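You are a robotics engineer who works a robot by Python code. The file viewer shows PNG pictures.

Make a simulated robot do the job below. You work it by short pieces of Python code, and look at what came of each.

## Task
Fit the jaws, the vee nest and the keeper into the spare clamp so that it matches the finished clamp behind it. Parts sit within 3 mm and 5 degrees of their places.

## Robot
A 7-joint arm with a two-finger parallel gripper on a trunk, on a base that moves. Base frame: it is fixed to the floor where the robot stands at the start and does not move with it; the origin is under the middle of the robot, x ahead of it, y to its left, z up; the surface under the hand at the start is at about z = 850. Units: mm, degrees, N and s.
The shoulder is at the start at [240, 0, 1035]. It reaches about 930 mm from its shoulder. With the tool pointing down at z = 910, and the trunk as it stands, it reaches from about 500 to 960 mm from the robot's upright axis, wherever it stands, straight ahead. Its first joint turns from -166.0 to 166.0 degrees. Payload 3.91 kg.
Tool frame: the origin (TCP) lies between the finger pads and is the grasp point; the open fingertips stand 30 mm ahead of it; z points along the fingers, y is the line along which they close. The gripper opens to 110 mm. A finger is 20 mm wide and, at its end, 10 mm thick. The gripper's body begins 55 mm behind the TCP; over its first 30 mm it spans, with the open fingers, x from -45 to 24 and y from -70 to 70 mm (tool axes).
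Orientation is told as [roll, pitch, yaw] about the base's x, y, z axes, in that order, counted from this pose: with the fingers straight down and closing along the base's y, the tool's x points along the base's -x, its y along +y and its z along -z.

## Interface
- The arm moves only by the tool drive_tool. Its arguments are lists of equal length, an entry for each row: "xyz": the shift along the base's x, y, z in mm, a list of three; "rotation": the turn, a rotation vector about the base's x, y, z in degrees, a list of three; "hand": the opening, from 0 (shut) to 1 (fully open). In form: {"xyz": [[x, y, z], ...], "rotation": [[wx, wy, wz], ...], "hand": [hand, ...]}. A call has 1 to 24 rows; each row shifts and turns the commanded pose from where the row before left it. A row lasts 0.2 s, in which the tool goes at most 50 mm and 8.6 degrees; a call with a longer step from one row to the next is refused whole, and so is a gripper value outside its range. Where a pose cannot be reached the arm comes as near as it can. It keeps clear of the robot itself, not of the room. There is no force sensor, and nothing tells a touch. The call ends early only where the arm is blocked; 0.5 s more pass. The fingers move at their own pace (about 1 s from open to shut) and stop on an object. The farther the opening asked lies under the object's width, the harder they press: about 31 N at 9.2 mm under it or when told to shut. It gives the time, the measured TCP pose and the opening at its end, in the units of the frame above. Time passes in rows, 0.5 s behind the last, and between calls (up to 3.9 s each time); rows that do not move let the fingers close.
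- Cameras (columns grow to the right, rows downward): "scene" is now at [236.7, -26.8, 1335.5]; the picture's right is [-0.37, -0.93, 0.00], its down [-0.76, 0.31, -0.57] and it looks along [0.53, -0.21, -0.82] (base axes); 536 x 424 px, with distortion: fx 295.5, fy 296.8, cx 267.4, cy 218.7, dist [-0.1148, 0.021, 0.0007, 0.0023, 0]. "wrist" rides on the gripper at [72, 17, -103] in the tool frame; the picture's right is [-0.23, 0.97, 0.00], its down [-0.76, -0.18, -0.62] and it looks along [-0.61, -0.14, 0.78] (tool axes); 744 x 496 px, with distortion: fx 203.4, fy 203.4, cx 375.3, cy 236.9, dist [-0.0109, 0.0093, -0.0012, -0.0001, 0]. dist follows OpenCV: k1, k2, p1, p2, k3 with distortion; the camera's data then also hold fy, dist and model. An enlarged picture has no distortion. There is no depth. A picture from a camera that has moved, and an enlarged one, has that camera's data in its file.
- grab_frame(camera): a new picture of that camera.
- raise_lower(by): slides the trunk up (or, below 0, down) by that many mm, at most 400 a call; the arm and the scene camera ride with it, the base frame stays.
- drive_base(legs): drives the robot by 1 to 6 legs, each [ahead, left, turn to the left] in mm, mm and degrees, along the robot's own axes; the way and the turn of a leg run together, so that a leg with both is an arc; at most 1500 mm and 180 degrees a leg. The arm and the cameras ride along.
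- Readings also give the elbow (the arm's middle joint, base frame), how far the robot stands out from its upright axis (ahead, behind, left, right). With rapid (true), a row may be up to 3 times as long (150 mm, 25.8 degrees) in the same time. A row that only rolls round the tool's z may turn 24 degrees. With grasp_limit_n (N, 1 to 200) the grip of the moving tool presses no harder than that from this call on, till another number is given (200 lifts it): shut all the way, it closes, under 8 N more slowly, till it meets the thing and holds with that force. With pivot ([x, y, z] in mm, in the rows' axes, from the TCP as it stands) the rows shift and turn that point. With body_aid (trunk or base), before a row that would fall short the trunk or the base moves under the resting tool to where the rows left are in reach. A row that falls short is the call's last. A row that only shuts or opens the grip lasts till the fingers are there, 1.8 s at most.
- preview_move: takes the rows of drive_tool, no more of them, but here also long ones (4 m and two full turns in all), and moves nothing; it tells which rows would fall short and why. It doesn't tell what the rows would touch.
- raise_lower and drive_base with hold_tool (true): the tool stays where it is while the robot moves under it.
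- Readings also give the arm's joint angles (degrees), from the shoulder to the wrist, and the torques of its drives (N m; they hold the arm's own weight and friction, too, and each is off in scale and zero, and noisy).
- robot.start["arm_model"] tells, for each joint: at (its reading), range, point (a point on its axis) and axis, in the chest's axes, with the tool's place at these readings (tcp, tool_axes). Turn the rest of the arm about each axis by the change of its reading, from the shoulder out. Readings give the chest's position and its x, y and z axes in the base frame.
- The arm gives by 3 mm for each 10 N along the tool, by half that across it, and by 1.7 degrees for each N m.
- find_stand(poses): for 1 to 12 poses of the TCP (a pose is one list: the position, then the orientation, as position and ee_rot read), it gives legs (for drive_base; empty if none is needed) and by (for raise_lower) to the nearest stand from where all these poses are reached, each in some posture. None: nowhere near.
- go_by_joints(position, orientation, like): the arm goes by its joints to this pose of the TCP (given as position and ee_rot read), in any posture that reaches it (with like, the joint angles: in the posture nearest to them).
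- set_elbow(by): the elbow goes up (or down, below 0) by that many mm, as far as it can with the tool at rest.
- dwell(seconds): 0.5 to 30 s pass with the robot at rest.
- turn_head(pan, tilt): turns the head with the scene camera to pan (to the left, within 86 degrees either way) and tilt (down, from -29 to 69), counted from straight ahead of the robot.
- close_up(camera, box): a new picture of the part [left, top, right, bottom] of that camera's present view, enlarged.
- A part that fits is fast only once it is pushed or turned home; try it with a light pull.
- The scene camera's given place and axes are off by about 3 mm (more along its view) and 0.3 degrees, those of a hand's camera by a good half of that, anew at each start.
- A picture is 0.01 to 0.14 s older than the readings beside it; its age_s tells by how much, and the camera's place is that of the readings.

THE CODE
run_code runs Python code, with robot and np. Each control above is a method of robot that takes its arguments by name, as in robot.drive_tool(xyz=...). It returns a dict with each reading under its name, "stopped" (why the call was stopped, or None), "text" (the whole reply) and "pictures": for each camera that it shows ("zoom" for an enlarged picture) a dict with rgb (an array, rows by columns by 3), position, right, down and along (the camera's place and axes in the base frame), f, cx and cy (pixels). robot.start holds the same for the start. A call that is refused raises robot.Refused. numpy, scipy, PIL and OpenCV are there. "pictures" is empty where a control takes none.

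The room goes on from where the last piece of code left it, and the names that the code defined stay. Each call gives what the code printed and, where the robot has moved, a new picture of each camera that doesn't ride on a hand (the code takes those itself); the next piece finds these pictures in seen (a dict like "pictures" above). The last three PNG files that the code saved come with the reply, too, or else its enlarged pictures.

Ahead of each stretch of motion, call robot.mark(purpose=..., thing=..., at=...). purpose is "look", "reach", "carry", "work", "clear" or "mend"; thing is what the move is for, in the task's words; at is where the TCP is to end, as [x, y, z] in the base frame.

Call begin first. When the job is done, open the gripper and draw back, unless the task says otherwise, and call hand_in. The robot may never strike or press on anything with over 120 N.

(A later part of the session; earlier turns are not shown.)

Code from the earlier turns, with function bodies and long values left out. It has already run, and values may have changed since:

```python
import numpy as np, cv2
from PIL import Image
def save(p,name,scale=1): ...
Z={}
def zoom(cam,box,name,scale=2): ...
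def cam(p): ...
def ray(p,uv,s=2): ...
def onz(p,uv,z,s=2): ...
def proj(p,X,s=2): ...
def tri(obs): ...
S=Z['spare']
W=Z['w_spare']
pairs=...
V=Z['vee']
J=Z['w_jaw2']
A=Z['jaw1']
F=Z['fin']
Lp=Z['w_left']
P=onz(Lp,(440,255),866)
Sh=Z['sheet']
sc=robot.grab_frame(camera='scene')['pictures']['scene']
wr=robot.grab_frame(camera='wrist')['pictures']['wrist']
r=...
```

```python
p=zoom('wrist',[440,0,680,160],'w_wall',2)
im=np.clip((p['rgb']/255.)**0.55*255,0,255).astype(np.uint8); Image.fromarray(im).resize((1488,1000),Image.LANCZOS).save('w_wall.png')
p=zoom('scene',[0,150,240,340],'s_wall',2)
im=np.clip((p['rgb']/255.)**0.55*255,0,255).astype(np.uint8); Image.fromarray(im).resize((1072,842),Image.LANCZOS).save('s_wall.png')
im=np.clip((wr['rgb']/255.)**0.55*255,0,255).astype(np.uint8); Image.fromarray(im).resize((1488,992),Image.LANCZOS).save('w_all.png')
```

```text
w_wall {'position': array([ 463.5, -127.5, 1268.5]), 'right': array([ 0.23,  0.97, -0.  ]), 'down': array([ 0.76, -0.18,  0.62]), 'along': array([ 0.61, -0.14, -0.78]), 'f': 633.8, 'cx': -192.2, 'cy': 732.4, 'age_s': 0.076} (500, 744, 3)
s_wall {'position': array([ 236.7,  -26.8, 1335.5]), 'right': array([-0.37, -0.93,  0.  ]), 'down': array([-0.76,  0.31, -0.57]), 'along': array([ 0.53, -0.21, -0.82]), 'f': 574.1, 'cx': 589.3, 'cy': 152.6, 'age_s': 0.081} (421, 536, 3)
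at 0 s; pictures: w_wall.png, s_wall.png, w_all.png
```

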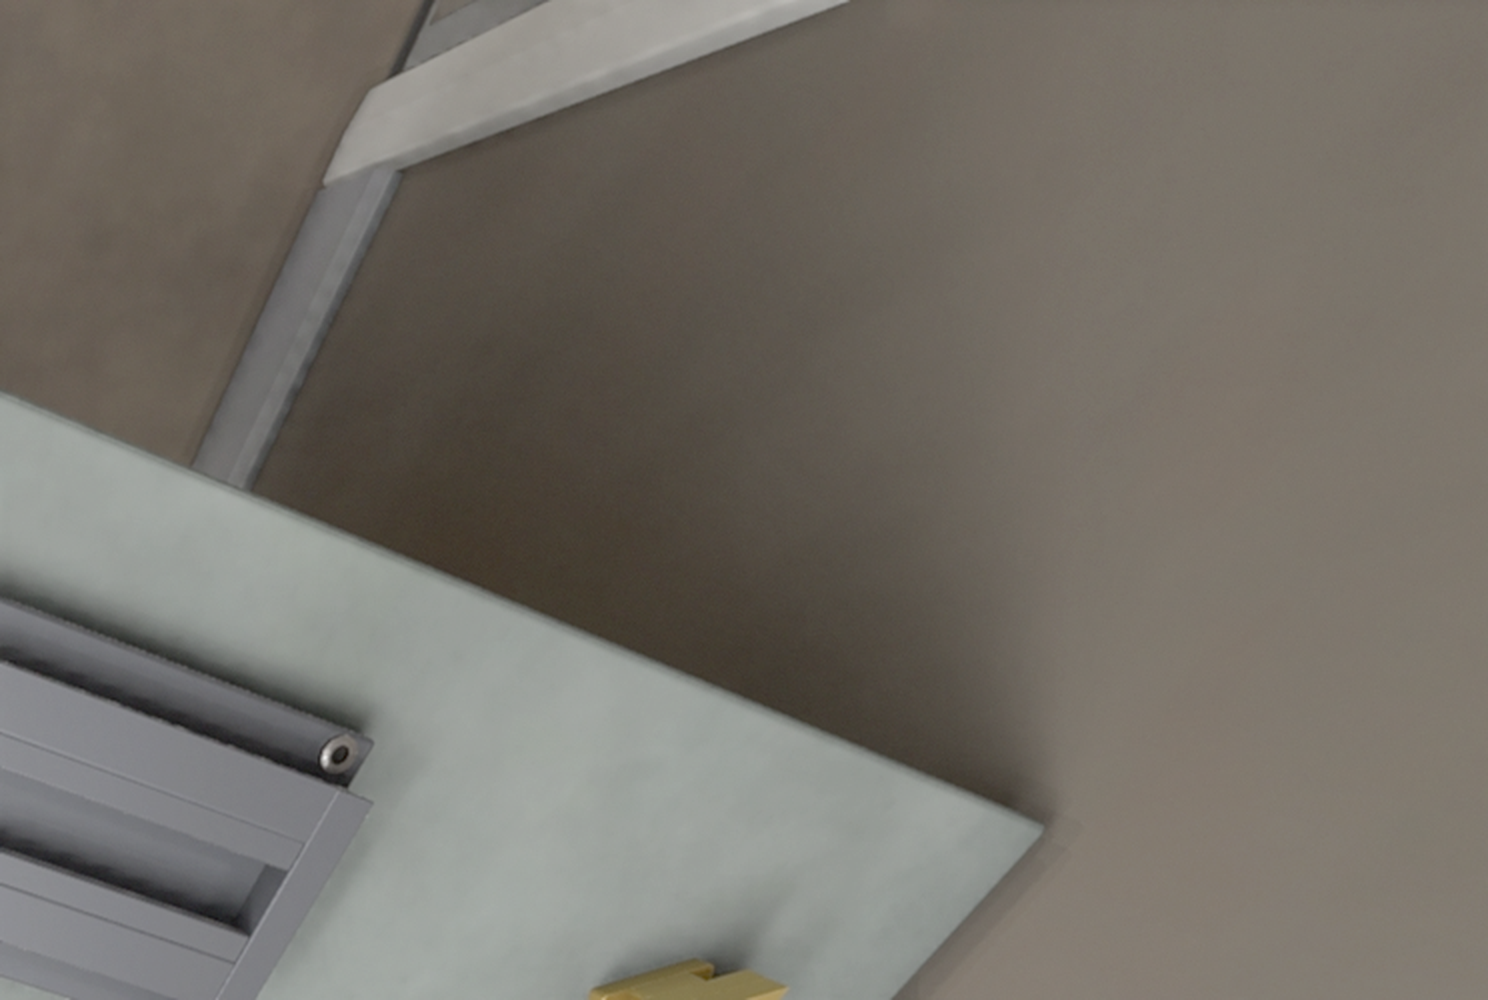

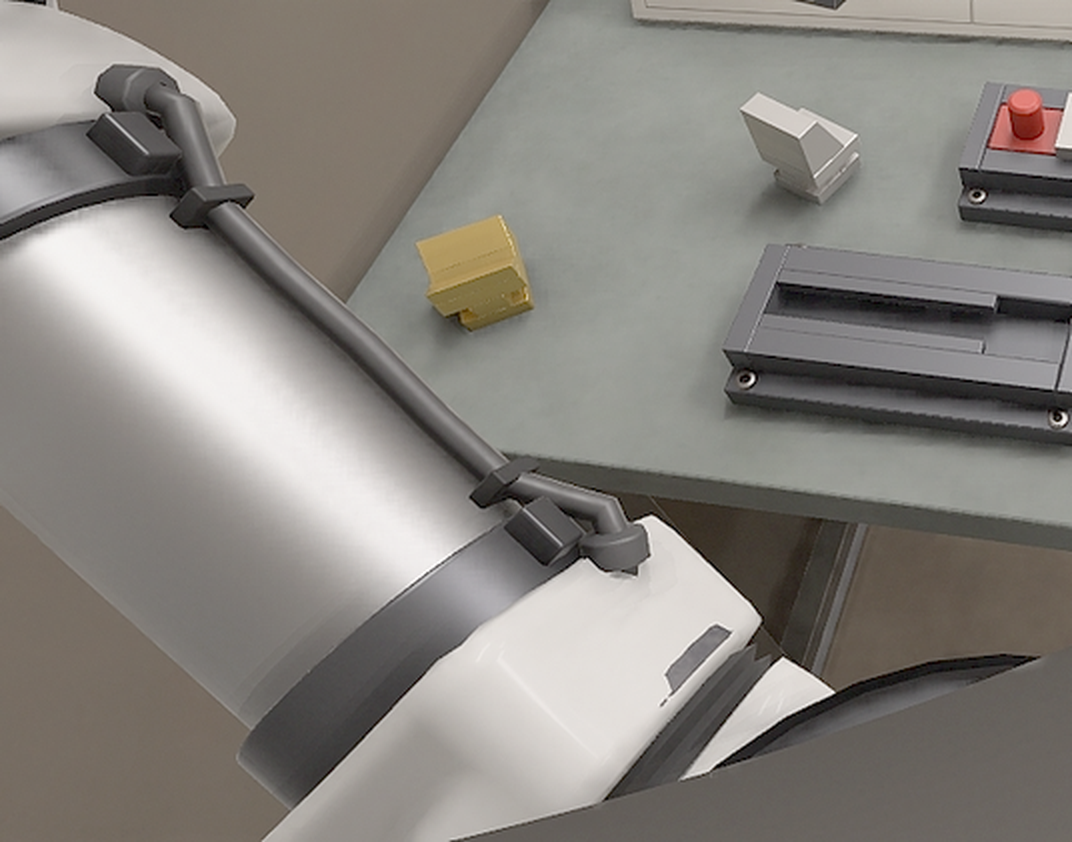

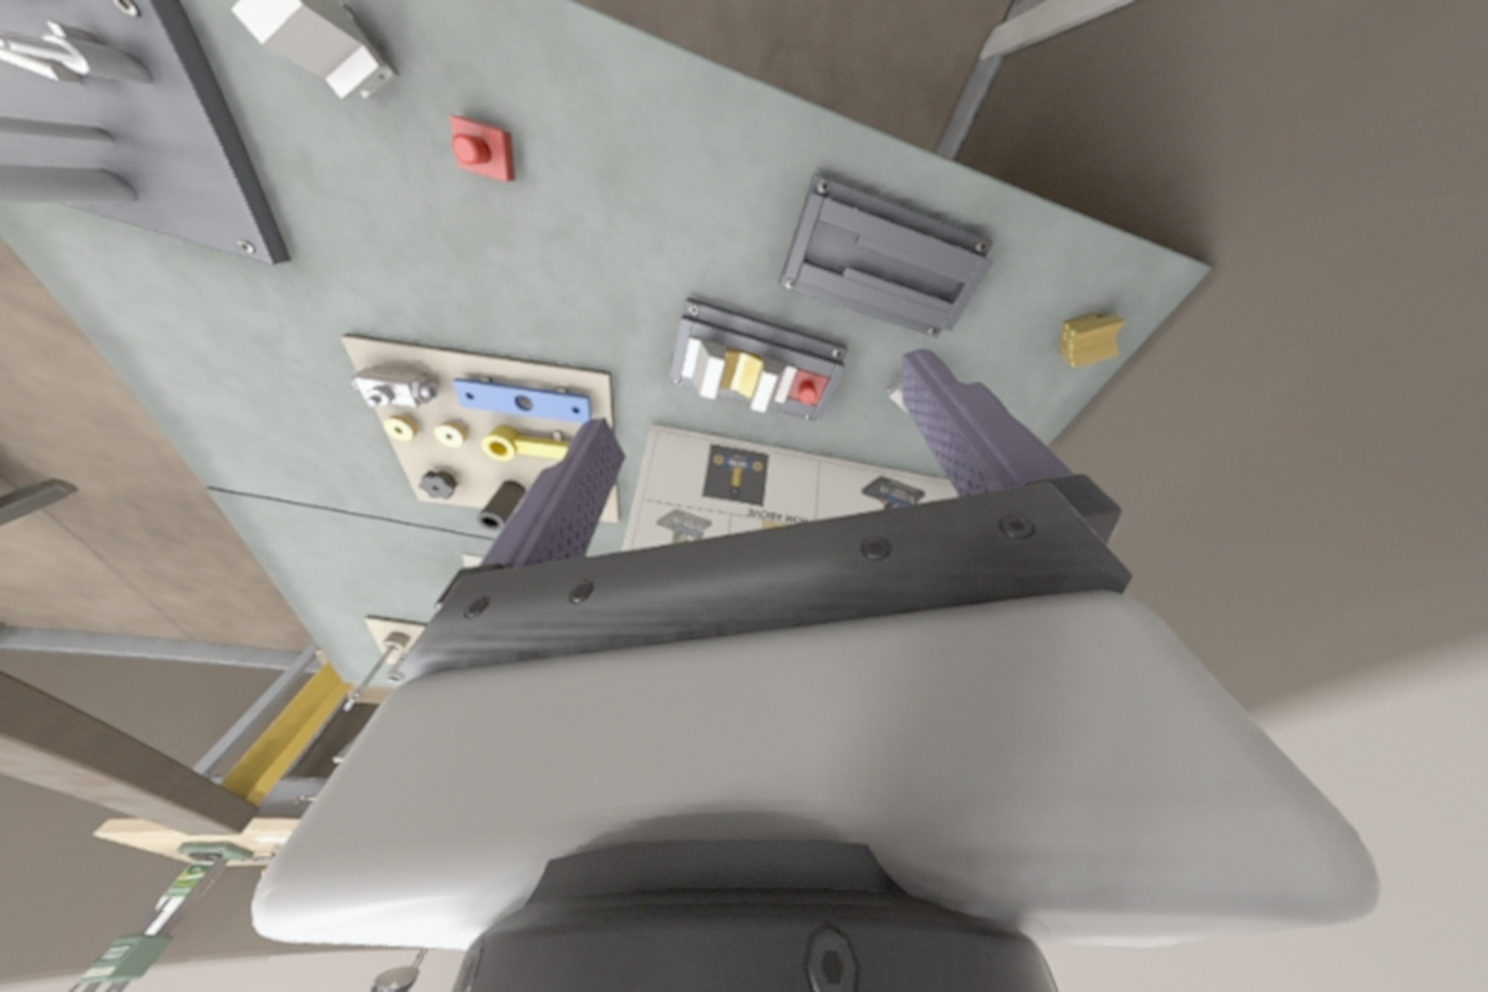

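```python
Ww=Z['w_wall']; Sw=Z['s_wall']
n=np.array([0.498,0.867,0]); e0=np.array([714.8,245.3,848])
for nm,p,uv in [('w',Ww,(192,465)),('w',Ww,(325,185)),('s',Sw,(864,527)),('s',Sw,(822,675))]:
    X=onz(p,uv,0); print(nm,X,(X-e0)@n)
for nm,p,uv in [('w',Ww,(255,490)),('w',Ww,(403,172)),('s',Sw,(820,522)),('s',Sw,(783,660))]:
    for z in (80,100,120):
        X=onz(p,uv,z); print(nm,z,X,(X-e0)@n)
r=robot.preview_move(xyz=[[-186,-244,-150],[0,0,-100],[0,0,100],[180,315,0],[0,0,-80],[70,95,0],[0,0,80],[86,150,0],[0,0,-100]],rotation=[[0,0,12],[0,0,0],[0,0,0],[0,0,48],[0,0,0],[0,0,0],[0,0,0],[0,0,-55],[0,0,0]],hand=[0.6]*9)
print(r['text']); print(r.keys())
```

```text
w [571.48 309.95   0.  ] -15.323164190903249
w [431.28 394.36   0.  ] -11.958011524831035
s [933.44 117.3    0.  ] -2.095730222217233
s [770.03 204.34   0.  ] -8.007563098196268
w 80 [590.48 328.58  80.  ] 10.2987318155603
w 100 [588.35 320.91 100.  ] 2.58036863818447
w 120 [586.21 313.23 120.  ] -5.137994539191417
w 80 [438.68 410.94  80.  ] 6.098689591648357
w 100 [439.1  401.88 100.  ] -1.5489955508278166
w 120 [439.51 392.81 120.  ] -9.196680693304089
s 80 [917.29 155.3   80.  ] 22.80963595236612
s 100 [906.44 152.4  100.  ] 14.895432273316045
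s 120 [895.6 149.5 120. ] 6.981228594265957
s 80 [770.32 226.76  80.  ] 11.578925419289753
s 100 [761.82 222.73 100.  ] 3.8436259303324403
s 120 [753.32 218.69 120.  ] -3.8916735586247584
every row is in reach
dict_keys(['stopped', 'text', 'every row is in reach', 'pictures'])
at 0 s; pictures: scene
```

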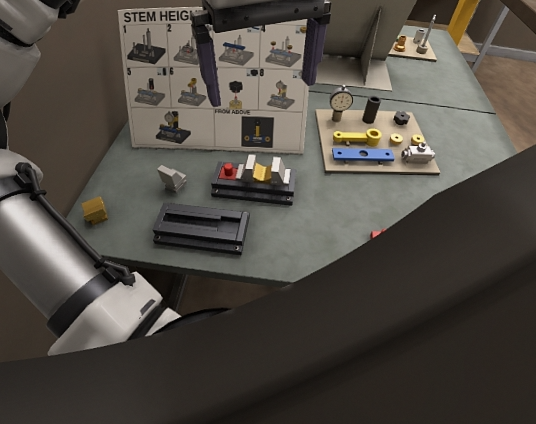

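```python
from scipy.optimize import least_squares
from scipy.spatial.transform import Rotation as Rot
def Rz(a):
    a=np.radians(a); return np.array([[np.cos(a),-np.sin(a),0],[np.sin(a),np.cos(a),0],[0,0,1]])
Fw=Z['w_fin']
def camc(p,c):
    C,R=cam(p)
    return C+R.T@c[:3], Rot.from_rotvec(np.radians(c[3:])).as_matrix()@R
def projc(p,c,X,s=2):
    C,R=camc(p,c); Y=(np.atleast_2d(X)-C)@R.T
    uv=np.c_[Y[:,0]/Y[:,2]*p['f']+p['cx'],Y[:,1]/Y[:,2]*p['f']+p['cy']]
    return (uv+0.5)*s-0.5
P0=dict(t0=848,sx=569.8,sy=-27.9,sa=59.9,fx=640,fy=-160,fa=-120,L=85,Wd=31,zt=33,e=73,a=16.7,b=9.2,ul=-35,su=75,sv=37,zs=18,Wb=43,zb=15,
 ax=699,ay=0,aa=-52.6,bx=345,by=-390,ba=12.5,vx=686,vy=170,va=5.3,hl=18,hw=20,fw=15,fh=8,h1=18,h2=26,hj=60,jt=14,jb=26,hv=36,vb=3,fl=18,
 f1=55,f2=19,f3=-17,fz=15,kx=414,ky=-337,ka=62,kl=18,kw=16,kh=16)
for i in range(6): P0['cs%d'%i]=0; P0['cw%d'%i]=0
def pts(q):
    g=type('o',(),q); out=[]
    def T(x,y,a,z=0):
        return lambda *v: Rz(a)@np.array(v,float)+[x,y,g.t0+z]
    s=T(g.sx,g.sy,g.sa); f=T(g.fx,g.fy,g.fa); A_=T(g.ax,g.ay,g.aa); B_=T(g.bx,g.by,g.ba); v_=T(g.vx,g.vy,g.va); k_=T(g.kx,g.ky,g.ka)
    def add(X,*obs):
        for p,uv in obs: out.append((X,p,uv))
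    add(s(g.L,g.Wd,g.zt),(S,(58,438)),(W,(868,455)))
    add(s(g.L,-g.Wd,g.zt),(S,(170,177)),(W,(711,714)),(A,(414,704)))
    add(s(-g.L,g.Wd,g.zt),(S,(945,546)),(W,(189,199)))
    add(s(-g.L,-g.Wd,g.zt),(S,(1003,271)),(W,(93,508)),(Fw,(897,103)))
    add(s(g.e,g.b,g.zt),(S,(158,351)),(W,(767,537)))
    add(s(g.e,-g.b,g.zt),(S,(193,271)),(W,(720,614)))
    add(s(g.e,g.a,g.zt),(S,(145,381)),(W,(783,505)))
    add(s(g.e,-g.a,g.zt),(S,(205,239)),(W,(703,646)))
    add(s(g.ul,g.b,g.zt),(S,(701,417)),(W,(359,386)))
    add(s(g.ul,-g.b,g.zt),(S,(730,332)),(W,(324,481)),(Fw,(1281,53)))
    add(s(g.su,g.sv,g.zs),(S,(115,512)),(W,(828,398)))
    add(s(-g.su,g.sv,g.zs),(S,(891,609)),(W,(237,175)))
    add(s(-g.su,-g.sv,g.zs),(W,(115,540)),(Fw,(936,153)))
    add(s(g.su,-g.sv,g.zs),(W,(645,714)))
    add(s(g.L,g.Wb,g.zb),(S,(62,539)),(W,(869,383)))
    add(s(-g.L,g.Wb,g.zb),(S,(938,648)),(W,(201,130)))
    add(s(-g.L,g.Wb,0),(S,(941,683)))
    add(s(g.L,g.Wb,0),(S,(81,577)))
    add(f(-g.L,-g.Wd,g.zt),(F,(74,447)),(Fw,(1274,669)))
    add(f(-g.L,g.Wd,g.zt),(F,(151,207)),(Fw,(1128,989)))
    add(f(g.L,g.Wd,g.zt),(F,(1018,295)),(Fw,(184,735)))
    add(f(g.L,-g.Wd,g.zt),(F,(990,545)),(Fw,(252,371)))
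    add(f(-g.su,-g.sv,g.zs),(F,(125,529)),(Fw,(1224,581)))
    add(f(g.su,-g.sv,g.zs),(F,(928,617)),(Fw,(334,314)))
    add(f(g.L,-g.Wb,0),(F,(972,697)),(Fw,(294,233)))
    add(f(-g.L,-g.Wb,0),(F,(82,599)),(Fw,(1279,542)))
    z=g.fz
    # far jaw in finished clamp
    add(f(g.f1-g.hl,-g.hw,z+g.hj),(F,(741,317)),(Fw,(520,629)))
    add(f(g.f1-g.hl,g.hw,z+g.hj),(F,(769,158)),(Fw,(461,863)))
    add(f(g.f1-g.hl+g.jt,g.hw,z+g.hj),(F,(844,165)),(Fw,(375,841)))
    add(f(g.f1-g.hl+g.jt,-g.hw,z+g.hj),(F,(820,323)),(Fw,(432,606)))
    add(f(g.f1-g.hl+g.jb,-g.hw,z+g.h2),(F,(878,443)),(Fw,(373,508)))
    add(f(g.f1+g.hl,-g.hw,z+g.h2),(F,(933,450)),(Fw,(309,490)))
    add(f(g.f1+g.hl,g.hw,z+g.h2),(F,(952,295)),(Fw,(260,718)))
    add(f(g.f1+g.hl,-g.hw,z+g.h1),(F,(928,483)))
    add(f(g.f1-g.hl,-g.hw,z+g.h1),(F,(738,463)))
    add(f(g.f3+g.hl,-g.hw,z+g.hj),(F,(532,293)),(Fw,(765,700)))
    add(f(g.f3+g.hl,g.hw,z+g.hj),(F,(568,138)),(Fw,(688,923)))
    add(f(g.f3+g.hl-g.jt,g.hw,z+g.hj),(F,(493,131)),(Fw,(770,945)))
    add(f(g.f3+g.hl-g.jt,-g.hw,z+g.hj),(F,(455,287)),(Fw,(850,723)))
    add(f(g.f3+g.hl-g.jb,-g.hw,z+g.h2),(F,(401,394)),(Fw,(911,664)))
    add(f(g.f3-g.hl,-g.hw,z+g.h2),(F,(347,390)),(Fw,(969,680)))
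    add(f(g.f3-g.hl,g.hw,z+g.h2),(F,(387,239)),(Fw,(887,888)))
    add(f(g.f3-g.hl,-g.hw,z+g.h1),(F,(351,423)))
    add(f(g.f2-g.hl,-g.hw,z+g.hv),(F,(541,378)),(Fw,(755,638)))
    add(f(g.f2-g.hl,g.hw,z+g.hv),(F,(575,223)),(Fw,(685,858)))
    add(f(g.f2-g.vb,-g.hw,z+g.h2),(F,(621,417)),(Fw,(666,594)))
    add(f(g.f2+g.vb,-g.hw,z+g.h2),(F,(657,421)),(Fw,(627,583)))
    add(f(g.f2-g.vb,g.hw,z+g.h2),(F,(650,265)),(Fw,(602,811)))
    add(f(g.f2+g.vb,g.hw,z+g.h2),(F,(685,268)),(Fw,(565,801)))
    # jaw A
    add(A_(-g.hl,g.hw,g.hj),(A,(335,314))); add(A_(-g.hl+g.jt,g.hw,g.hj),(A,(388,265)))
    add(A_(-g.hl,-g.hw,g.hj),(A,(505,396))); add(A_(-g.hl+g.jt,-g.hw,g.hj),(A,(556,348)))
    add(A_(-g.hl+g.jb,-g.hw,g.h2),(A,(640,420))); add(A_(g.hl,-g.hw,g.h2),(A,(676,387))); add(A_(g.hl,g.hw,g.h2),(A,(514,309)))
    add(A_(-g.hl,-g.hw,g.h2),(A,(549,513))); add(A_(-g.hl,-g.hw,g.h1),(A,(560,541))); add(A_(-g.hl,g.hw,g.h1),(A,(398,460)))
    add(A_(-g.fl,-g.fw,0),(A,(568,591))); add(A_(g.fl,-g.fw,0),(A,(690,474)));add(A_(-g.fl,g.fw,g.fh),(A,(430,499)));add(A_(g.fl,-g.fw,g.fh),(A,(678,444)));add(A_(-g.fl,-g.fw,g.fh),(A,(558,566)))
    # jaw B
    add(B_(-g.hl,-g.hw,g.hj),(J,(189,100)));add(B_(-g.hl+g.jt,-g.hw,g.hj),(J,(290,219)));add(B_(-g.hl+g.jt,g.hw,g.hj),(J,(450,59)))
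    add(B_(-g.hl+g.jb,-g.hw,g.h2),(J,(523,341)));add(B_(-g.hl+g.jb,g.hw,g.h2),(J,(675,203)));add(B_(g.hl,g.hw,g.h2),(J,(733,281)));add(B_(g.hl,-g.hw,g.h2),(J,(582,412)))
    add(B_(g.fl,g.fw,0),(J,(816,315)));add(B_(g.fl,-g.fw,0),(J,(705,410)))
    # vee
    add(v_(g.hl,g.hw,g.hv),(V,(370,351)),(W,(1333,804)));add(v_(g.hl,-g.hw,g.hv),(V,(620,266)),(W,(1170,850)))
    add(v_(-g.hl,-g.hw,g.hv),(V,(657,417)),(W,(1190,725)));add(v_(-g.hl,g.hw,g.hv),(V,(398,508)),(W,(1362,676)))
    add(v_(-g.hl,g.hw,g.h1),(V,(454,570)));add(v_(-g.hl,-g.hw,g.h1),(V,(703,481)))
    add(v_(-g.fl,-g.fw,0),(V,(726,546)));add(v_(-g.fl,g.fw,0),(V,(532,614)));add(v_(-g.fl,-g.fw,g.fh),(V,(705,519)));add(v_(-g.fl,g.fw,g.fh),(V,(507,589)))
    add(k_(-g.kl,g.kw,g.kh),(J,(1016,467)));add(k_(g.kl,g.kw,g.kh),(J,(1228,533)));add(k_(g.kl,-g.kw,g.kh),(J,(1245,734)));add(k_(-g.kl,-g.kw,g.kh),(J,(1046,677)))
    add(k_(g.kl,g.kw,0),(J,(1266,537)));add(k_(g.kl,-g.kw,0),(J,(1281,729)))
    return out
keys=list(P0)
def res(x,verbose=False):
    q=dict(zip(keys,x)); cs=np.array([q['cs%d'%i] for i in range(6)]); cw=np.array([q['cw%d'%i] for i in range(6)])
    r=[]
    for X,p,uv in pts(q):
        c=cs if p['position'][2]>1300 else cw
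        d=projc(p,c,X)[0]-uv; r+=list(d/2)
        if verbose and np.abs(d).max()>4: print(uv,d)
    r+=list(cs/[2,2,3,.2,.2,.2])+list(cw/[1.1,1.1,1.7,.12,.12,.12])
    return np.array(r)
sol=least_squares(res,[P0[k] for k in keys],loss='soft_l1')
Q=dict(zip(keys,sol.x)); res(sol.x,True)
sd=np.sqrt(np.diag(np.linalg.inv(sol.jac.T@sol.jac)))
print(np.sqrt(np.mean(sol.fun**2))); print(', '.join('%s=%.2f(%.2f)'%(k,Q[k],s_) for k,s_ in zip(keys,sd)))
```

```text
(189, 199) [1.82 4.5 ]
(701, 417) [ 4.8  -0.48]
(1279, 542) [-4.65 -9.98]
0.6334742608371087
t0=851.16(8.30), sx=568.49(3.16), sy=-29.32(2.10), sa=60.16(0.12), fx=637.07(4.35), fy=-161.88(1.56), fa=-119.75(0.13), L=84.37(1.66), Wd=31.22(0.62), zt=29.06(0.74), e=72.30(1.43), a=16.84(0.42), b=9.71(0.24), ul=-34.58(0.72), su=74.72(1.47), sv=38.55(0.76), zs=16.02(0.62), Wb=43.72(0.87), zb=12.67(0.68), ax=702.04(5.57), ay=-3.73(2.57), aa=-52.64(0.31), bx=350.04(2.42), by=-387.71(5.46), ba=11.57(0.25), vx=681.63(5.22), vy=165.99(5.72), va=5.38(0.30), hl=17.58(0.35), hw=19.47(0.39), fw=15.48(0.33), fh=7.87(0.38), h1=16.78(0.48), h2=25.55(0.60), hj=55.11(1.13), jt=13.50(0.29), jb=25.23(0.52), hv=33.94(0.74), vb=3.22(0.16), fl=17.31(0.38), f1=54.73(1.09), f2=18.76(0.40), f3=-17.12(0.37), fz=13.75(0.55), kx=414.71(1.80), ky=-331.94(4.43), ka=62.07(0.40), kl=17.85(0.40), kw=15.43(0.33), kh=15.29(0.87), cs0=0.99(1.35), cw0=0.25(1.05), cs1=1.81(2.89), cw1=0.50(1.25), cs2=4.96(4.01), cw2=-0.77(1.91), cs3=0.02(0.12), cw3=-0.12(0.14), cs4=-0.20(0.11), cw4=-0.00(0.09), cs5=0.08(0.10), cw5=-0.01(0.10)
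at 0 s; pictures: none, as the robot has not moved
```

```python
R0=np.diag([-1.,1.,-1.])
def Rrpy(r): return Rot.from_euler('xyz',r,degrees=True).as_matrix()
ST={'p':np.array([536.0,-146.1,1166.0]),'R':Rrpy([0,0,-0.06]),'h':1.0}
LOG=[]
def plan(wps,v=42,w=7.5,ease=True,round_=25):
    """wps: list of (pos, R or None, hand or None). Smooth path through them; returns rows."""
    P=[ST['p'].copy()];Rs=[ST['R']];H=[ST['h']]
    for p,R,h in wps:
        P.append(np.array(p,float)); Rs.append(Rs[-1] if R is None else R); H.append(H[-1] if h is None else h)
    # dense samples in 'row time'
    dp=[P[0]];dr=[Rot.from_matrix(Rs[0])];dh=[H[0]];dt=[0.]
    for i in range(1,len(P)):
        rv=Rot.from_matrix(Rs[i]@Rs[i-1].T).as_rotvec()
        vi=v[i-1] if hasattr(v,'__len__') else v
        T=max(np.linalg.norm(P[i]-P[i-1])/vi,np.degrees(np.linalg.norm(rv))/w,1e-3)
        N=max(2,int(T*20)); t0=dt[-1]
        for k in range(1,N+1):
            s=k/N; dp.append(P[i-1]+s*(P[i]-P[i-1])); dr.append(Rot.from_rotvec(rv*s)*Rot.from_matrix(Rs[i-1])); dh.append(H[i-1]+s*(H[i]-H[i-1])); dt.append(t0+T*s)
    dp=np.array(dp);dt=np.array(dt);T=dt[-1]
    n=int(np.ceil(T+(1.4 if ease else 0)-1e-6)); n=max(n,1)
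    wts=np.ones(n)
    if ease and n>=3:
        wts[0]=0.5; wts[-1]=0.35
        if n>=5: wts[-2]=0.75
    ts=np.cumsum(wts)/wts.sum()*T
    from scipy.spatial.transform import Slerp
    sl=Slerp(dt,Rot.concatenate(dr))
    ps=np.array([[np.interp(t,dt,dp[:,j]) for j in range(3)] for t in ts]); rs=sl(np.clip(ts,0,T)); hs=np.interp(ts,dt,dh)
    xyz=np.diff(np.vstack([P[0],ps]),axis=0); rot=[];prev=Rot.from_matrix(Rs[0])
    for r in rs: rot.append(np.degrees((r*prev.inv()).as_rotvec())); prev=r
    return dict(xyz=xyz.tolist(),rotation=np.array(rot).tolist(),hand=[float(np.clip(h,0,1)) for h in hs]),(P[-1],Rs[-1],H[-1])
def show(r):
    print({k:r.get(k) for k in ['stopped','t','position','ee_rot','width','joint angles','joint torques','elbow','chest position']})
def go(wps,extra=None,**kw):
    rows,end=plan(wps,**kw)
    assert len(rows['hand'])<=24,len(rows['hand'])
    r=robot.drive_tool(**rows,**(extra or {}))
    ST['p'],ST['R'],ST['h']=end; ST['r']=r; LOG.append((end,{k:v for k,v in r.items() if k!='pictures'}))
    show(r); print('cmd',ST['p'],Rot.from_matrix(ST['R']).as_euler('xyz',degrees=True))
    if r['stopped'] or 'short' in r['text']: print(r['text'])
    return r
tgt=np.array([350,-388,0])+Rz(11.6)@[-4,0,0]; tgt[2]=965
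wps=[([tgt[0]+15,tgt[1]+20,1010],Rz(11.6),70/110),(tgt,None,None)]
rows,_=plan(wps); print(len(rows['hand']),robot.preview_move(**rows)['text'])
robot.mark(purpose='reach',thing='first jaw',at=[float(tgt[0]),float(tgt[1]),905])
r=go(wps)
p=robot.grab_frame(camera='wrist')['pictures']['wrist']; save(p,'b.png',2)
```

```text
11 every row is in reach
{'stopped': None, 't': 2.6, 'position': [345.9, -387.5, 963.9], 'ee_rot': [0.1, 0.0, 11.5], 'width': 70.1, 'joint angles': [11.1, 109.9, 79.8, 119.4, 67.6, 88.7, 36.3], 'joint torques': [-0.47, 15.82, -10.42, -2.48, -0.01, 0.11, -0.07], 'elbow': [561.1, -99.3, 1165.7], 'chest position': [138.3, -0.6, 1037.3]}
cmd [ 346.08 -388.8   965.  ] [ 0.   0.  11.6]
at 3 s; pictures: scene, b.png
```

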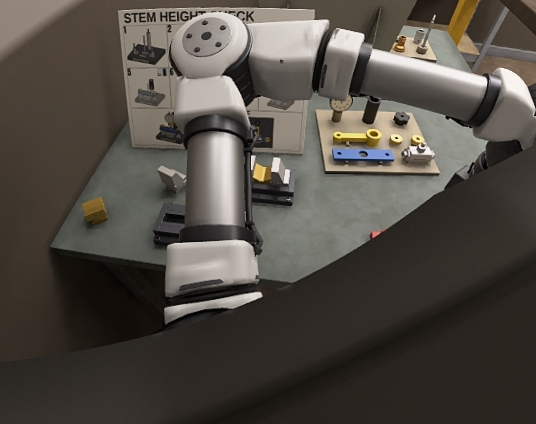

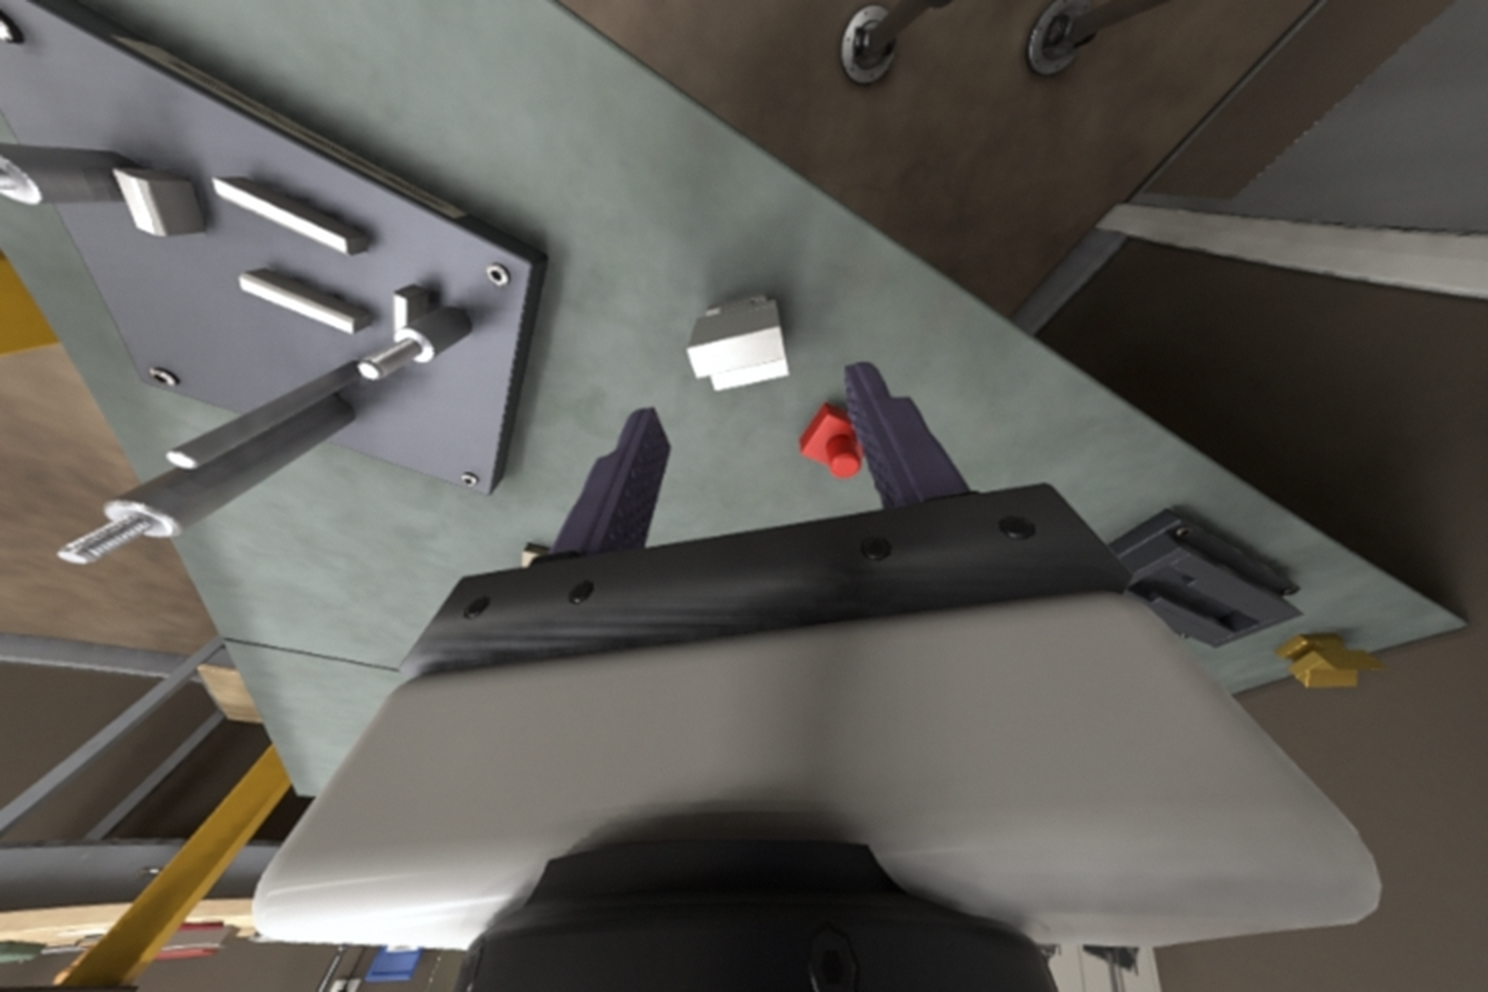

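```python
print(r['text'])
zoom('wrist',[308,130,432,213],'w1_jaw',2)
zoom('wrist',[355,180,479,263],'w1_keep',2)
zoom('wrist',[540,240,720,360],'w1_spare',2)
```

```text
t: 2.6
position: [345.9, -387.5, 963.9]
ee_rot: [0.1, 0.0, 11.5]
width: 70.1
joint angles: [11.1, 109.9, 79.8, 119.4, 67.6, 88.7, 36.3]
joint torques: [-0.47, 15.82, -10.42, -2.48, -0.01, 0.11, -0.07]
elbow: [561.1, -99.3, 1165.7]
joints allow a turn about the tool's z of: [140.0, -210.0]
trunk travel left (down, up): [-550.0, 132.0]
robot x, y, heading: [-3.4, 0.4, 0.0]
stands out: [640.0, 340.0, 340.0, 448.0]
chest position: [138.3, -0.6, 1037.3]
chest axes: [[1.0, 0.0, 0.0001], [0.0, 1.0, 0.0001], [-0.0001, -0.0001, 1.0]]
head pan, tilt: [-21.9, 55.2]
w1_jaw {'position': array([ 271.5, -384.6, 1068. ]), 'right': array([0.03, 1.  , 0.  ]), 'down': array([ 0.78, -0.02,  0.62]), 'along': array([ 0.62, -0.01, -0.78]), 'f': 1218.5, 'cx': 403.4, 'cy': 642.1, 'age_s': 0.073} (500, 744, 3)
w1_keep {'position': array([ 271.5, -384.6, 1068. ]), 'right': array([0.03, 1.  , 0.  ]), 'down': array([ 0.78, -0.02,  0.62]), 'along': array([ 0.62, -0.01, -0.78]), 'f': 1217.7, 'cx': 121.5, 'cy': 341.8, 'age_s': 0.073} (500, 744, 3)
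w1_spare {'position': array([ 271.5, -384.6, 1068. ]), 'right': array([0.03, 1.  , 0.  ]), 'down': array([ 0.78, -0.02,  0.62]), 'along': array([ 0.62, -0.01, -0.78]), 'f': 844.3, 'cx': -661.3, 'cy': -13.6, 'age_s': 0.073} (500, 744, 3)
at 3 s; pictures: w1_jaw.png, w1_keep.png, w1_spare.png
```

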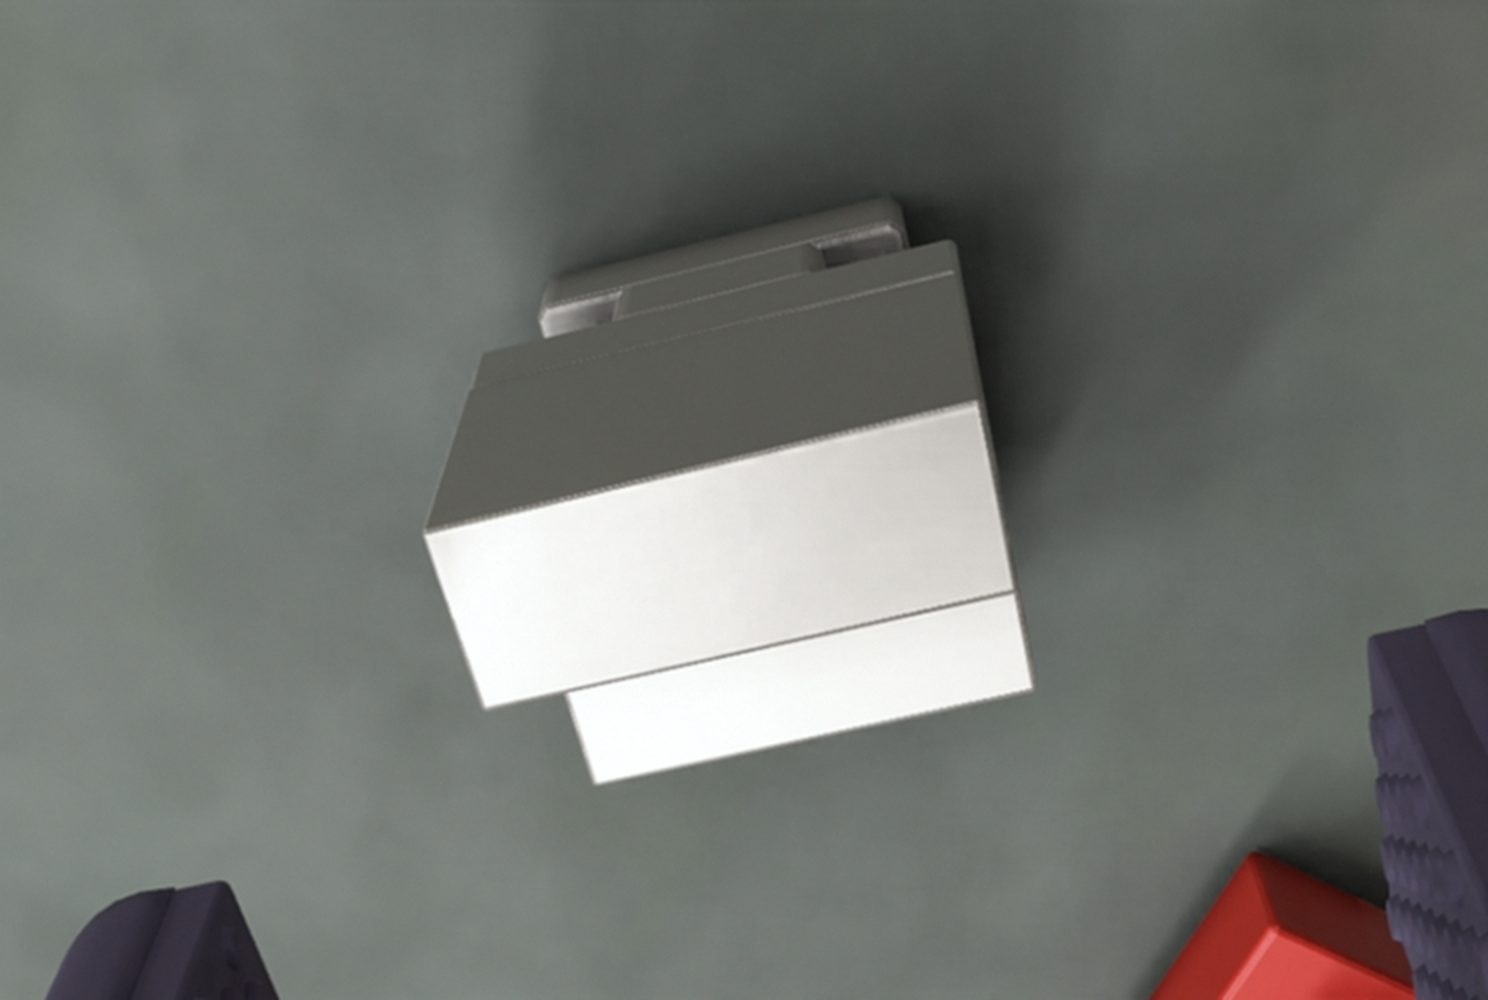

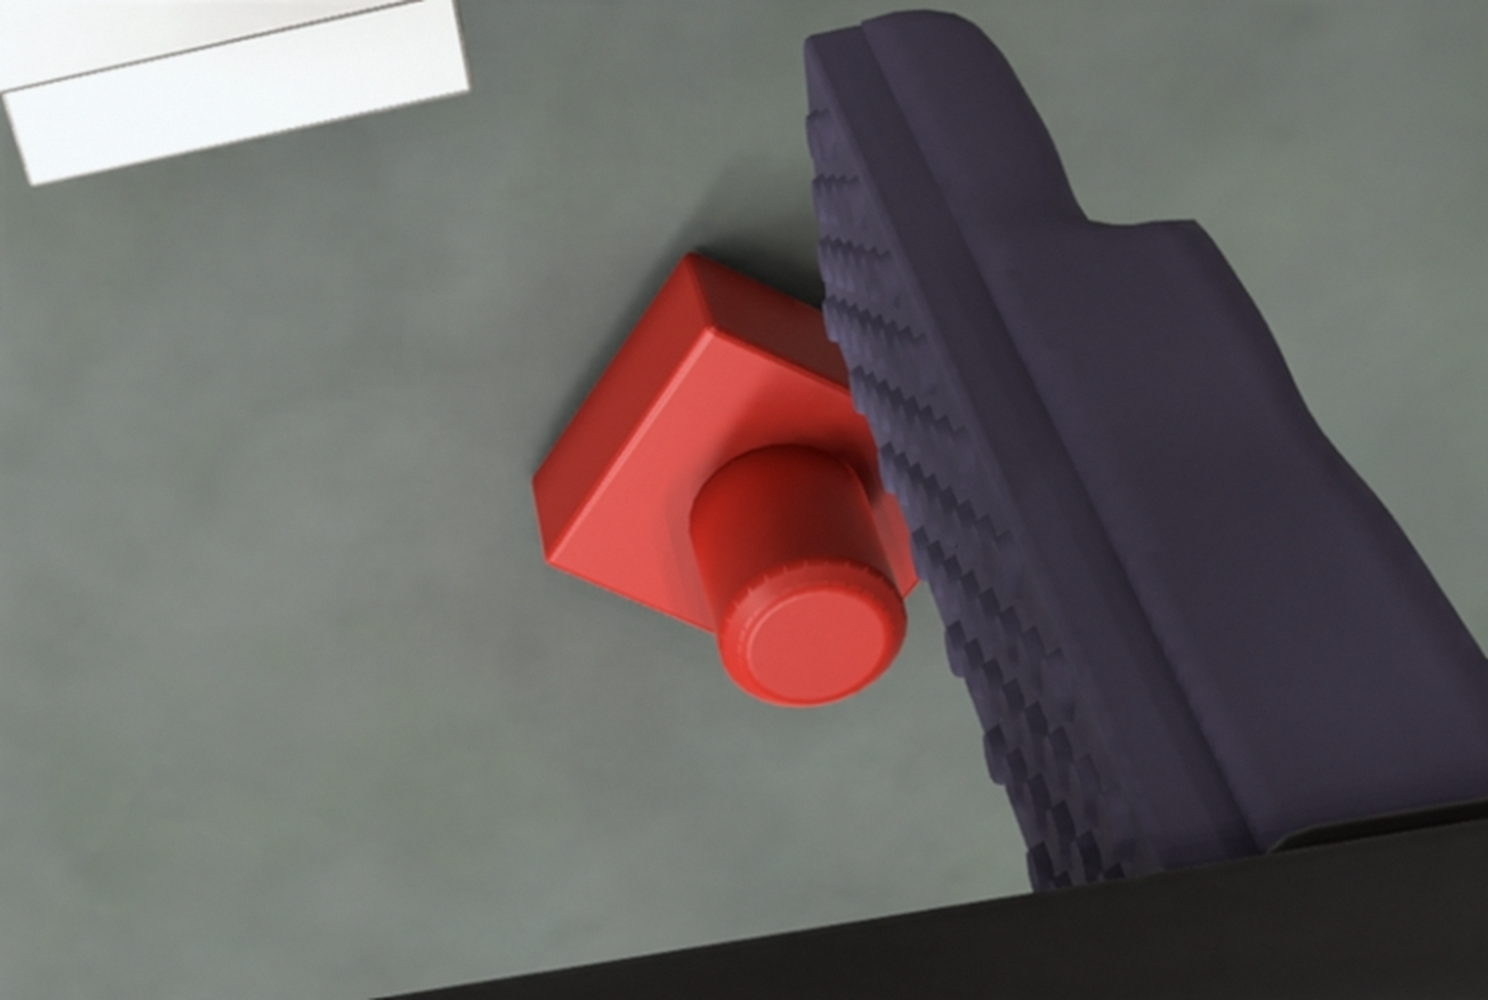

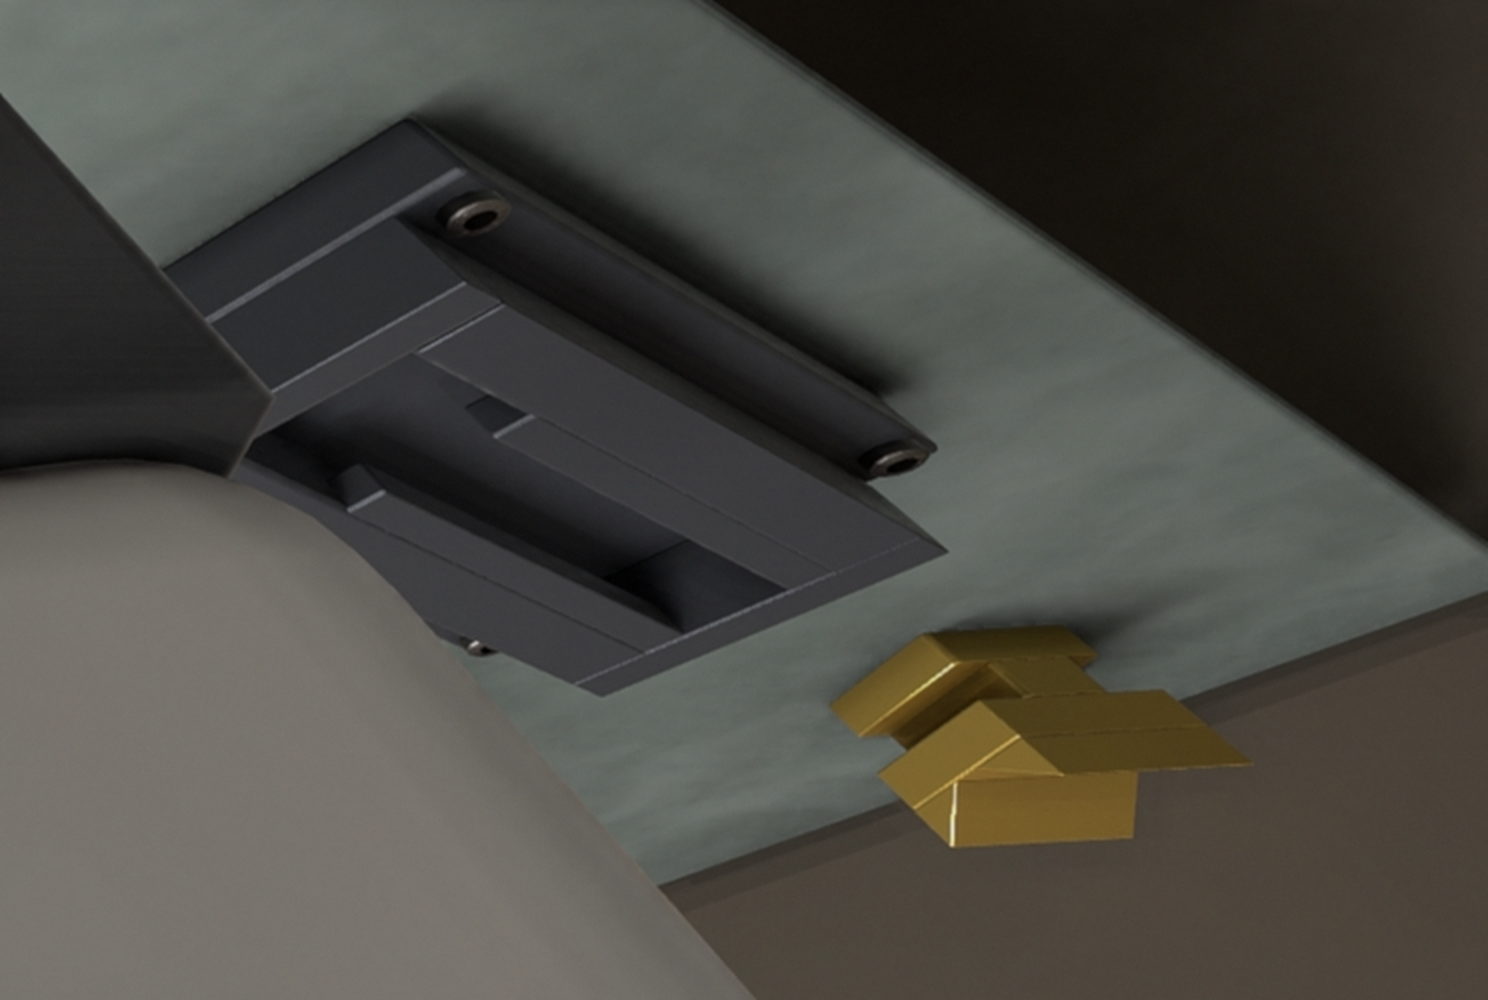

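```python
for k,p in Z.items():
    p['cam']='s' if p['position'][2]>1300 else 'w'; p['stop']=1 if k.startswith('w1') else 0
J1=Z['w1_jaw'];K1=Z['w1_keep'];S1=Z['w1_spare']
EXTRA=[]  # (obj, expr, picture, uv)
def E(obj,p,*items):
    for ex,uv in items: EXTRA.append((obj,compile(ex,'','eval'),p,uv))
E('b',J1,('-hl,-hw,hj',(424,530)),('-hl,hw,hj',(980,401)),('-hl+jt,hw,hj',(1013,591)),('-hl+jt,-hw,hj',(485,710)),('hl,hw,h2',(1034,688)),('hl,-hw,h2',(596,785)),
  ('-hl,-hw,h1',(484,352)),('-hl,hw,h1',(955,238)),('-hl,-hw,h2',(469,389)),('-hl,hw,h2',(960,270)),('-fl,fw,0',(900,193)),('-fl,-fw,0',(546,280)),('-fl,fw,fh',(903,224)),('-fl,-fw,fh',(536,313)),('-fl,nw,fh',(819,243)),('-fl,-nw,fh',(615,291)))
E('k',K1,('-kl,kw,kh',(712,328)),('-kl,-kw,kh',(547,561)),('-kl,kw,0',(692,252)),('-kl,-kw,0',(532,482)),('0,0,kt',(816,643)))
E('k',J,('0,0,kt',(1067,603)))
E('s',S1,('-L,Wd,zt',(463,283)),('L,Wd,zt',(948,551)),('L,-Wd,zt',(602,696)),('e,b,zt',(785,589)),('e,-b,zt',(682,632)),('e,a,zt',(834,573)),('e,-a,zt',(643,652)),('e,-Wd,zt',(576,684)),
 ('-su,sv,zs',(481,216)),('su,sv,zs',(903,462)),('ul,b,zt',(497,437)),('ul,-b,zt',(385,491)),('ul,b,zl',(465,406)),('ul,-b,zl',(354,462)),('-L-1,Wb,0',(410,117)),('-L-1,Wb,zb',(463,168)),('-L,Wd,zb',(398,215)))
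E('v',S1,('-hl,-hw,hv',(1063,774)),('-hl,hw,hv',(1254,763)),('hl,-hw,hv',(951,847)),('hl,hw,hv',(1133,837)),('-hl,-hw,h1',(981,700)),('-hl,hw,h1',(1165,689)),('hl,-hw,h1',(878,774)),('-hl,-hw,h2',(1019,736)),('-fl,-fw,0',(928,631)),('fl,-fw,0',(830,705)),('-fl,-fw,fh',(957,662)))
Q.update(nw=9,kt=38,zl=22)
def fit(Q,stops,verbose=True):
    q0=dict(Q)
    for s_ in stops:
        for i in range(6): q0.setdefault('n%s_%d'%(s_,i),0.)
    keys=list(q0)
    def res(x,vb=False):
        q=dict(zip(keys,x)); cc={c:np.array([q['c%s%d'%(c,i)] for i in range(6)]) for c in 'sw'}
        nn={s_:np.array([q['n%s_%d'%(s_,i)] for i in range(6)]) for s_ in stops}
        L_=pts(q)
        for o,ex,p,uv in EXTRA:
            L_.append((Rz(q[o+'a'])@np.array(eval(ex,{},q))+[q[o+'x'],q[o+'y'],q['t0']],p,uv))
        r=[]
        for X,p,uv in L_:
            d=projc(p,cc[p['cam']]+nn[p['cam']+str(p['stop'])],X)[0]-uv
            if vb and np.abs(d).max()>5: print(uv,d)
            d=d/2; r+=list(d/np.sqrt(np.sqrt(1+(d/1.5)**2)))
        r+=list(cc['s']/[2,2,3,.2,.2,.2])+list(cc['w']/[1.1,1.1,1.7,.12,.12,.12])
        for s_ in stops: r+=list(nn[s_]/[.8,.8,.8,.08,.08,.08])
        return np.array(r)
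    sol=least_squares(res,[q0[k] for k in keys],x_scale='jac')
    q=dict(zip(keys,sol.x)); res(sol.x,verbose)
    sd=np.sqrt(np.diag(np.linalg.pinv(sol.jac.T@sol.jac)))
    print(np.sqrt(np.mean(sol.fun**2))); print(', '.join('%s=%.2f(%.2f)'%(k,q[k],s_) for k,s_ in zip(keys,sd)))
    return q
Q=fit(Q,['s0','w0','w1'])
```

```text
(1279, 542) [ -4.23 -10.22]
(785, 589) [6.53 0.  ]
(410, 117) [-6.9  -1.58]
(398, 215) [-6.79 -0.4 ]
0.6051181697198088
t0=848.89(1.78), sx=569.08(1.51), sy=-28.86(1.35), sa=60.14(0.11), fx=638.14(1.59), fy=-162.42(1.24), fa=-119.74(0.12), L=84.94(0.29), Wd=31.44(0.13), zt=28.90(0.24), e=72.86(0.31), a=17.14(0.19), b=9.85(0.12), ul=-34.84(0.24), su=75.26(0.28), sv=38.93(0.17), zs=15.90(0.28), Wb=44.21(0.20), zb=13.09(0.32), ax=703.48(1.85), ay=-3.11(1.48), aa=-52.64(0.30), bx=348.77(1.33), by=-389.98(1.20), ba=11.54(0.15), vx=682.80(1.89), vy=167.68(1.87), va=5.39(0.24), hl=17.70(0.07), hw=19.61(0.08), fw=15.71(0.09), fh=7.83(0.24), h1=16.67(0.22), h2=25.36(0.22), hj=55.19(0.27), jt=13.63(0.10), jb=25.43(0.16), hv=34.08(0.23), vb=3.24(0.13), fl=17.45(0.11), f1=55.08(0.24), f2=18.87(0.17), f3=-17.27(0.15), fz=13.82(0.27), kx=414.09(1.33), ky=-333.80(1.16), ka=62.11(0.27), kl=17.97(0.13), kw=15.52(0.10), kh=15.16(0.30), cs0=0.77(1.36), cw0=0.03(0.99), cs1=2.25(1.39), cw1=0.69(1.00), cs2=2.92(1.82), cw2=-0.86(1.49), cs3=0.04(0.12), cw3=-0.07(0.08), cs4=-0.20(0.11), cw4=0.05(0.08), cs5=0.06(0.11), cw5=-0.01(0.09), nw=8.77(0.13), kt=36.83(0.39), zl=21.89(0.36), ns0_0=0.12(0.76), ns0_1=0.36(0.77), ns0_2=0.21(0.78), ns0_3=0.01(0.08), ns0_4=-0.03(0.08), ns0_5=0.01(0.08), nw0_0=0.18(0.71), nw0_1=0.09(0.70), nw0_2=-0.44(0.63), nw0_3=-0.06(0.07), nw0_4=-0.02(0.06), nw0_5=0.01(0.06), nw1_0=-0.17(0.72), nw1_1=0.27(0.71), nw1_2=0.25(0.63), nw1_3=0.03(0.07),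 nw1_4=0.04(0.06), nw1_5=-0.01(0.06)
at 3 s; pictures: none, as the robot has not moved
```

```python
cw=np.array([Q['cw%d'%i] for i in range(6)]); cs=np.array([Q['cs%d'%i] for i in range(6)])
def toolpose(r): return np.array(r['position'],float),Rrpy(r['ee_rot'])@R0
# camera in tool frame from two readings
for p,rr in [(W,robot.start),(J1,ST['r'])]:
    tp,tR=toolpose(rr); C,Rc=cam(p); print(tR.T@(C-tp)); print(np.array2string(Rc@tR,precision=4))
tp,tR=toolpose(ST['r'])
def rayc(p,c,uv,s=2):
    C,R=camc(p,c); u=(uv[0]+0.5)/s-0.5; v=(uv[1]+0.5)/s-0.5
    d=R.T@np.array([(u-p['cx'])/p['f'],(v-p['cy'])/p['f'],1.]); return C,d/np.linalg.norm(d)
for uv in [(1369,636),(227,882)]:
    C,d=rayc(J1,cw,uv); C=tR.T@(C-tp); d=tR.T@d; print(C+d*(30-C[2])/d[2])
def fitpose(p,items,x0,c=None,free=(0,1,2,5),q=None):
    c=cw if c is None else c; q=q or Q
    L_=np.array([eval(e,{},q) for e,uv in items],float); U=np.array([uv for e,uv in items],float); x0=np.array(x0,float); free=list(free)
    def f(y):
        x=x0.copy(); x[free]=y; return (projc(p,c,L_@Rrpy(x[3:]).T+x[:3])-U).ravel()/2
    s=least_squares(f,x0[free],loss='soft_l1'); x=x0.copy(); x[free]=s.x
    print('pose',x,'rms',np.sqrt(np.mean(s.fun**2)).round(2)); return x
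it=[('-hl,-hw,hj',(424,530)),('-hl,hw,hj',(980,401)),('-hl+jt,hw,hj',(1013,591)),('-hl+jt,-hw,hj',(485,710)),('hl,hw,h2',(1034,688)),('hl,-hw,h2',(596,785)),
  ('-hl,-hw,h1',(484,352)),('-hl,hw,h1',(955,238)),('-hl,-hw,h2',(469,389)),('-hl,hw,h2',(960,270)),('-fl,fw,0',(900,193)),('-fl,-fw,0',(546,280))]
x=fitpose(J1,it,[349,-390,849,0,0,11.5]); x=fitpose(J1,it,[349,-390,849,0,0,11.5],free=range(6))
```

```text
[  72.53   18.47 -102.5 ]
[[-0.2267  0.974   0.0013]
 [-0.7623 -0.1766 -0.6227]
 [-0.6063 -0.1421  0.7825]]
[  72.33   17.86 -104.07]
[[-0.2244  0.9745 -0.0012]
 [-0.7623 -0.1764 -0.6227]
 [-0.607  -0.1388  0.7825]]
[ 7.52 36.71 30.  ]
[  7.3  -34.33  30.  ]
pose [ 348.28 -389.64  848.85    0.      0.     11.56] rms 0.8
pose [ 348.2  -389.52  848.76    0.23    0.12   11.63] rms 0.67
at 3 s; pictures: none, as the robot has not moved
```

```python
p=robot.grab_frame(camera='scene')['pictures']['scene']; print(p['position'],np.array2string(p['along'],precision=4))
for p,tp,tR in [(W,np.array([536.0,-146.1,1166.0]),Rrpy([0,0,-0.06])@R0),(J1,ST['p'],ST['R']@R0)]:
    C,Rc=cam(p); print(tR.T@(C-tp)); print(np.array2string(Rc@tR,precision=4))
# FK from arm model
AM=robot.start['arm_model']
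def fk(qd,chest=(140,0,1035.3)):
    Rr=np.eye(3); t=np.zeros(3); ptsx=[]
    for i in range(7):
        a=np.array(AM['axis'][i],float); a/=np.linalg.norm(a); pnt=np.array(AM['point'][i],float)
        ptsx.append(Rr@pnt+t+chest)
        Ri=Rot.from_rotvec(a*np.radians(qd[i]-AM['at'][i])).as_matrix()
        t=Rr@(pnt-Ri@pnt)+t; Rr=Rr@Ri
    return Rr@np.array(AM['tcp'])+t+chest, Rr@np.array(AM['tool_axes']).T, np.array(ptsx)
print(fk(ST['r']['joint angles']))
```

```text
[ 236.6  -26.9 1336.9] [ 0.53   -0.2131 -0.8208]
[  72.52   18.52 -102.5 ]
[[-0.2274  0.9738  0.0013]
 [-0.7622 -0.1771 -0.6227]
 [-0.6062 -0.1426  0.7825]]
[  72.21   19.12 -103.  ]
[[-0.2261  0.9741 -0.0029]
 [-0.762  -0.1788 -0.6224]
 [-0.6068 -0.1385  0.7827]]
(array([ 345.85, -387.91,  964.1 ]), array([[-0.98, -0.2 , -0.  ],
       [-0.2 ,  0.98,  0.  ],
       [ 0.  ,  0.  , -1.  ]]), array([[ 240.  ,    0.  , 1135.3 ],
       [ 240.  ,    0.  , 1035.3 ],
       [ 339.63,  -19.56, 1072.04],
       [ 563.35,  -98.88, 1163.7 ],
       [ 510.3 , -206.53, 1174.55],
       [ 346.35, -388.17, 1169.1 ],
       [ 346.18, -388.05, 1099.1 ]]))
at 3 s; pictures: none, as the robot has not moved
```

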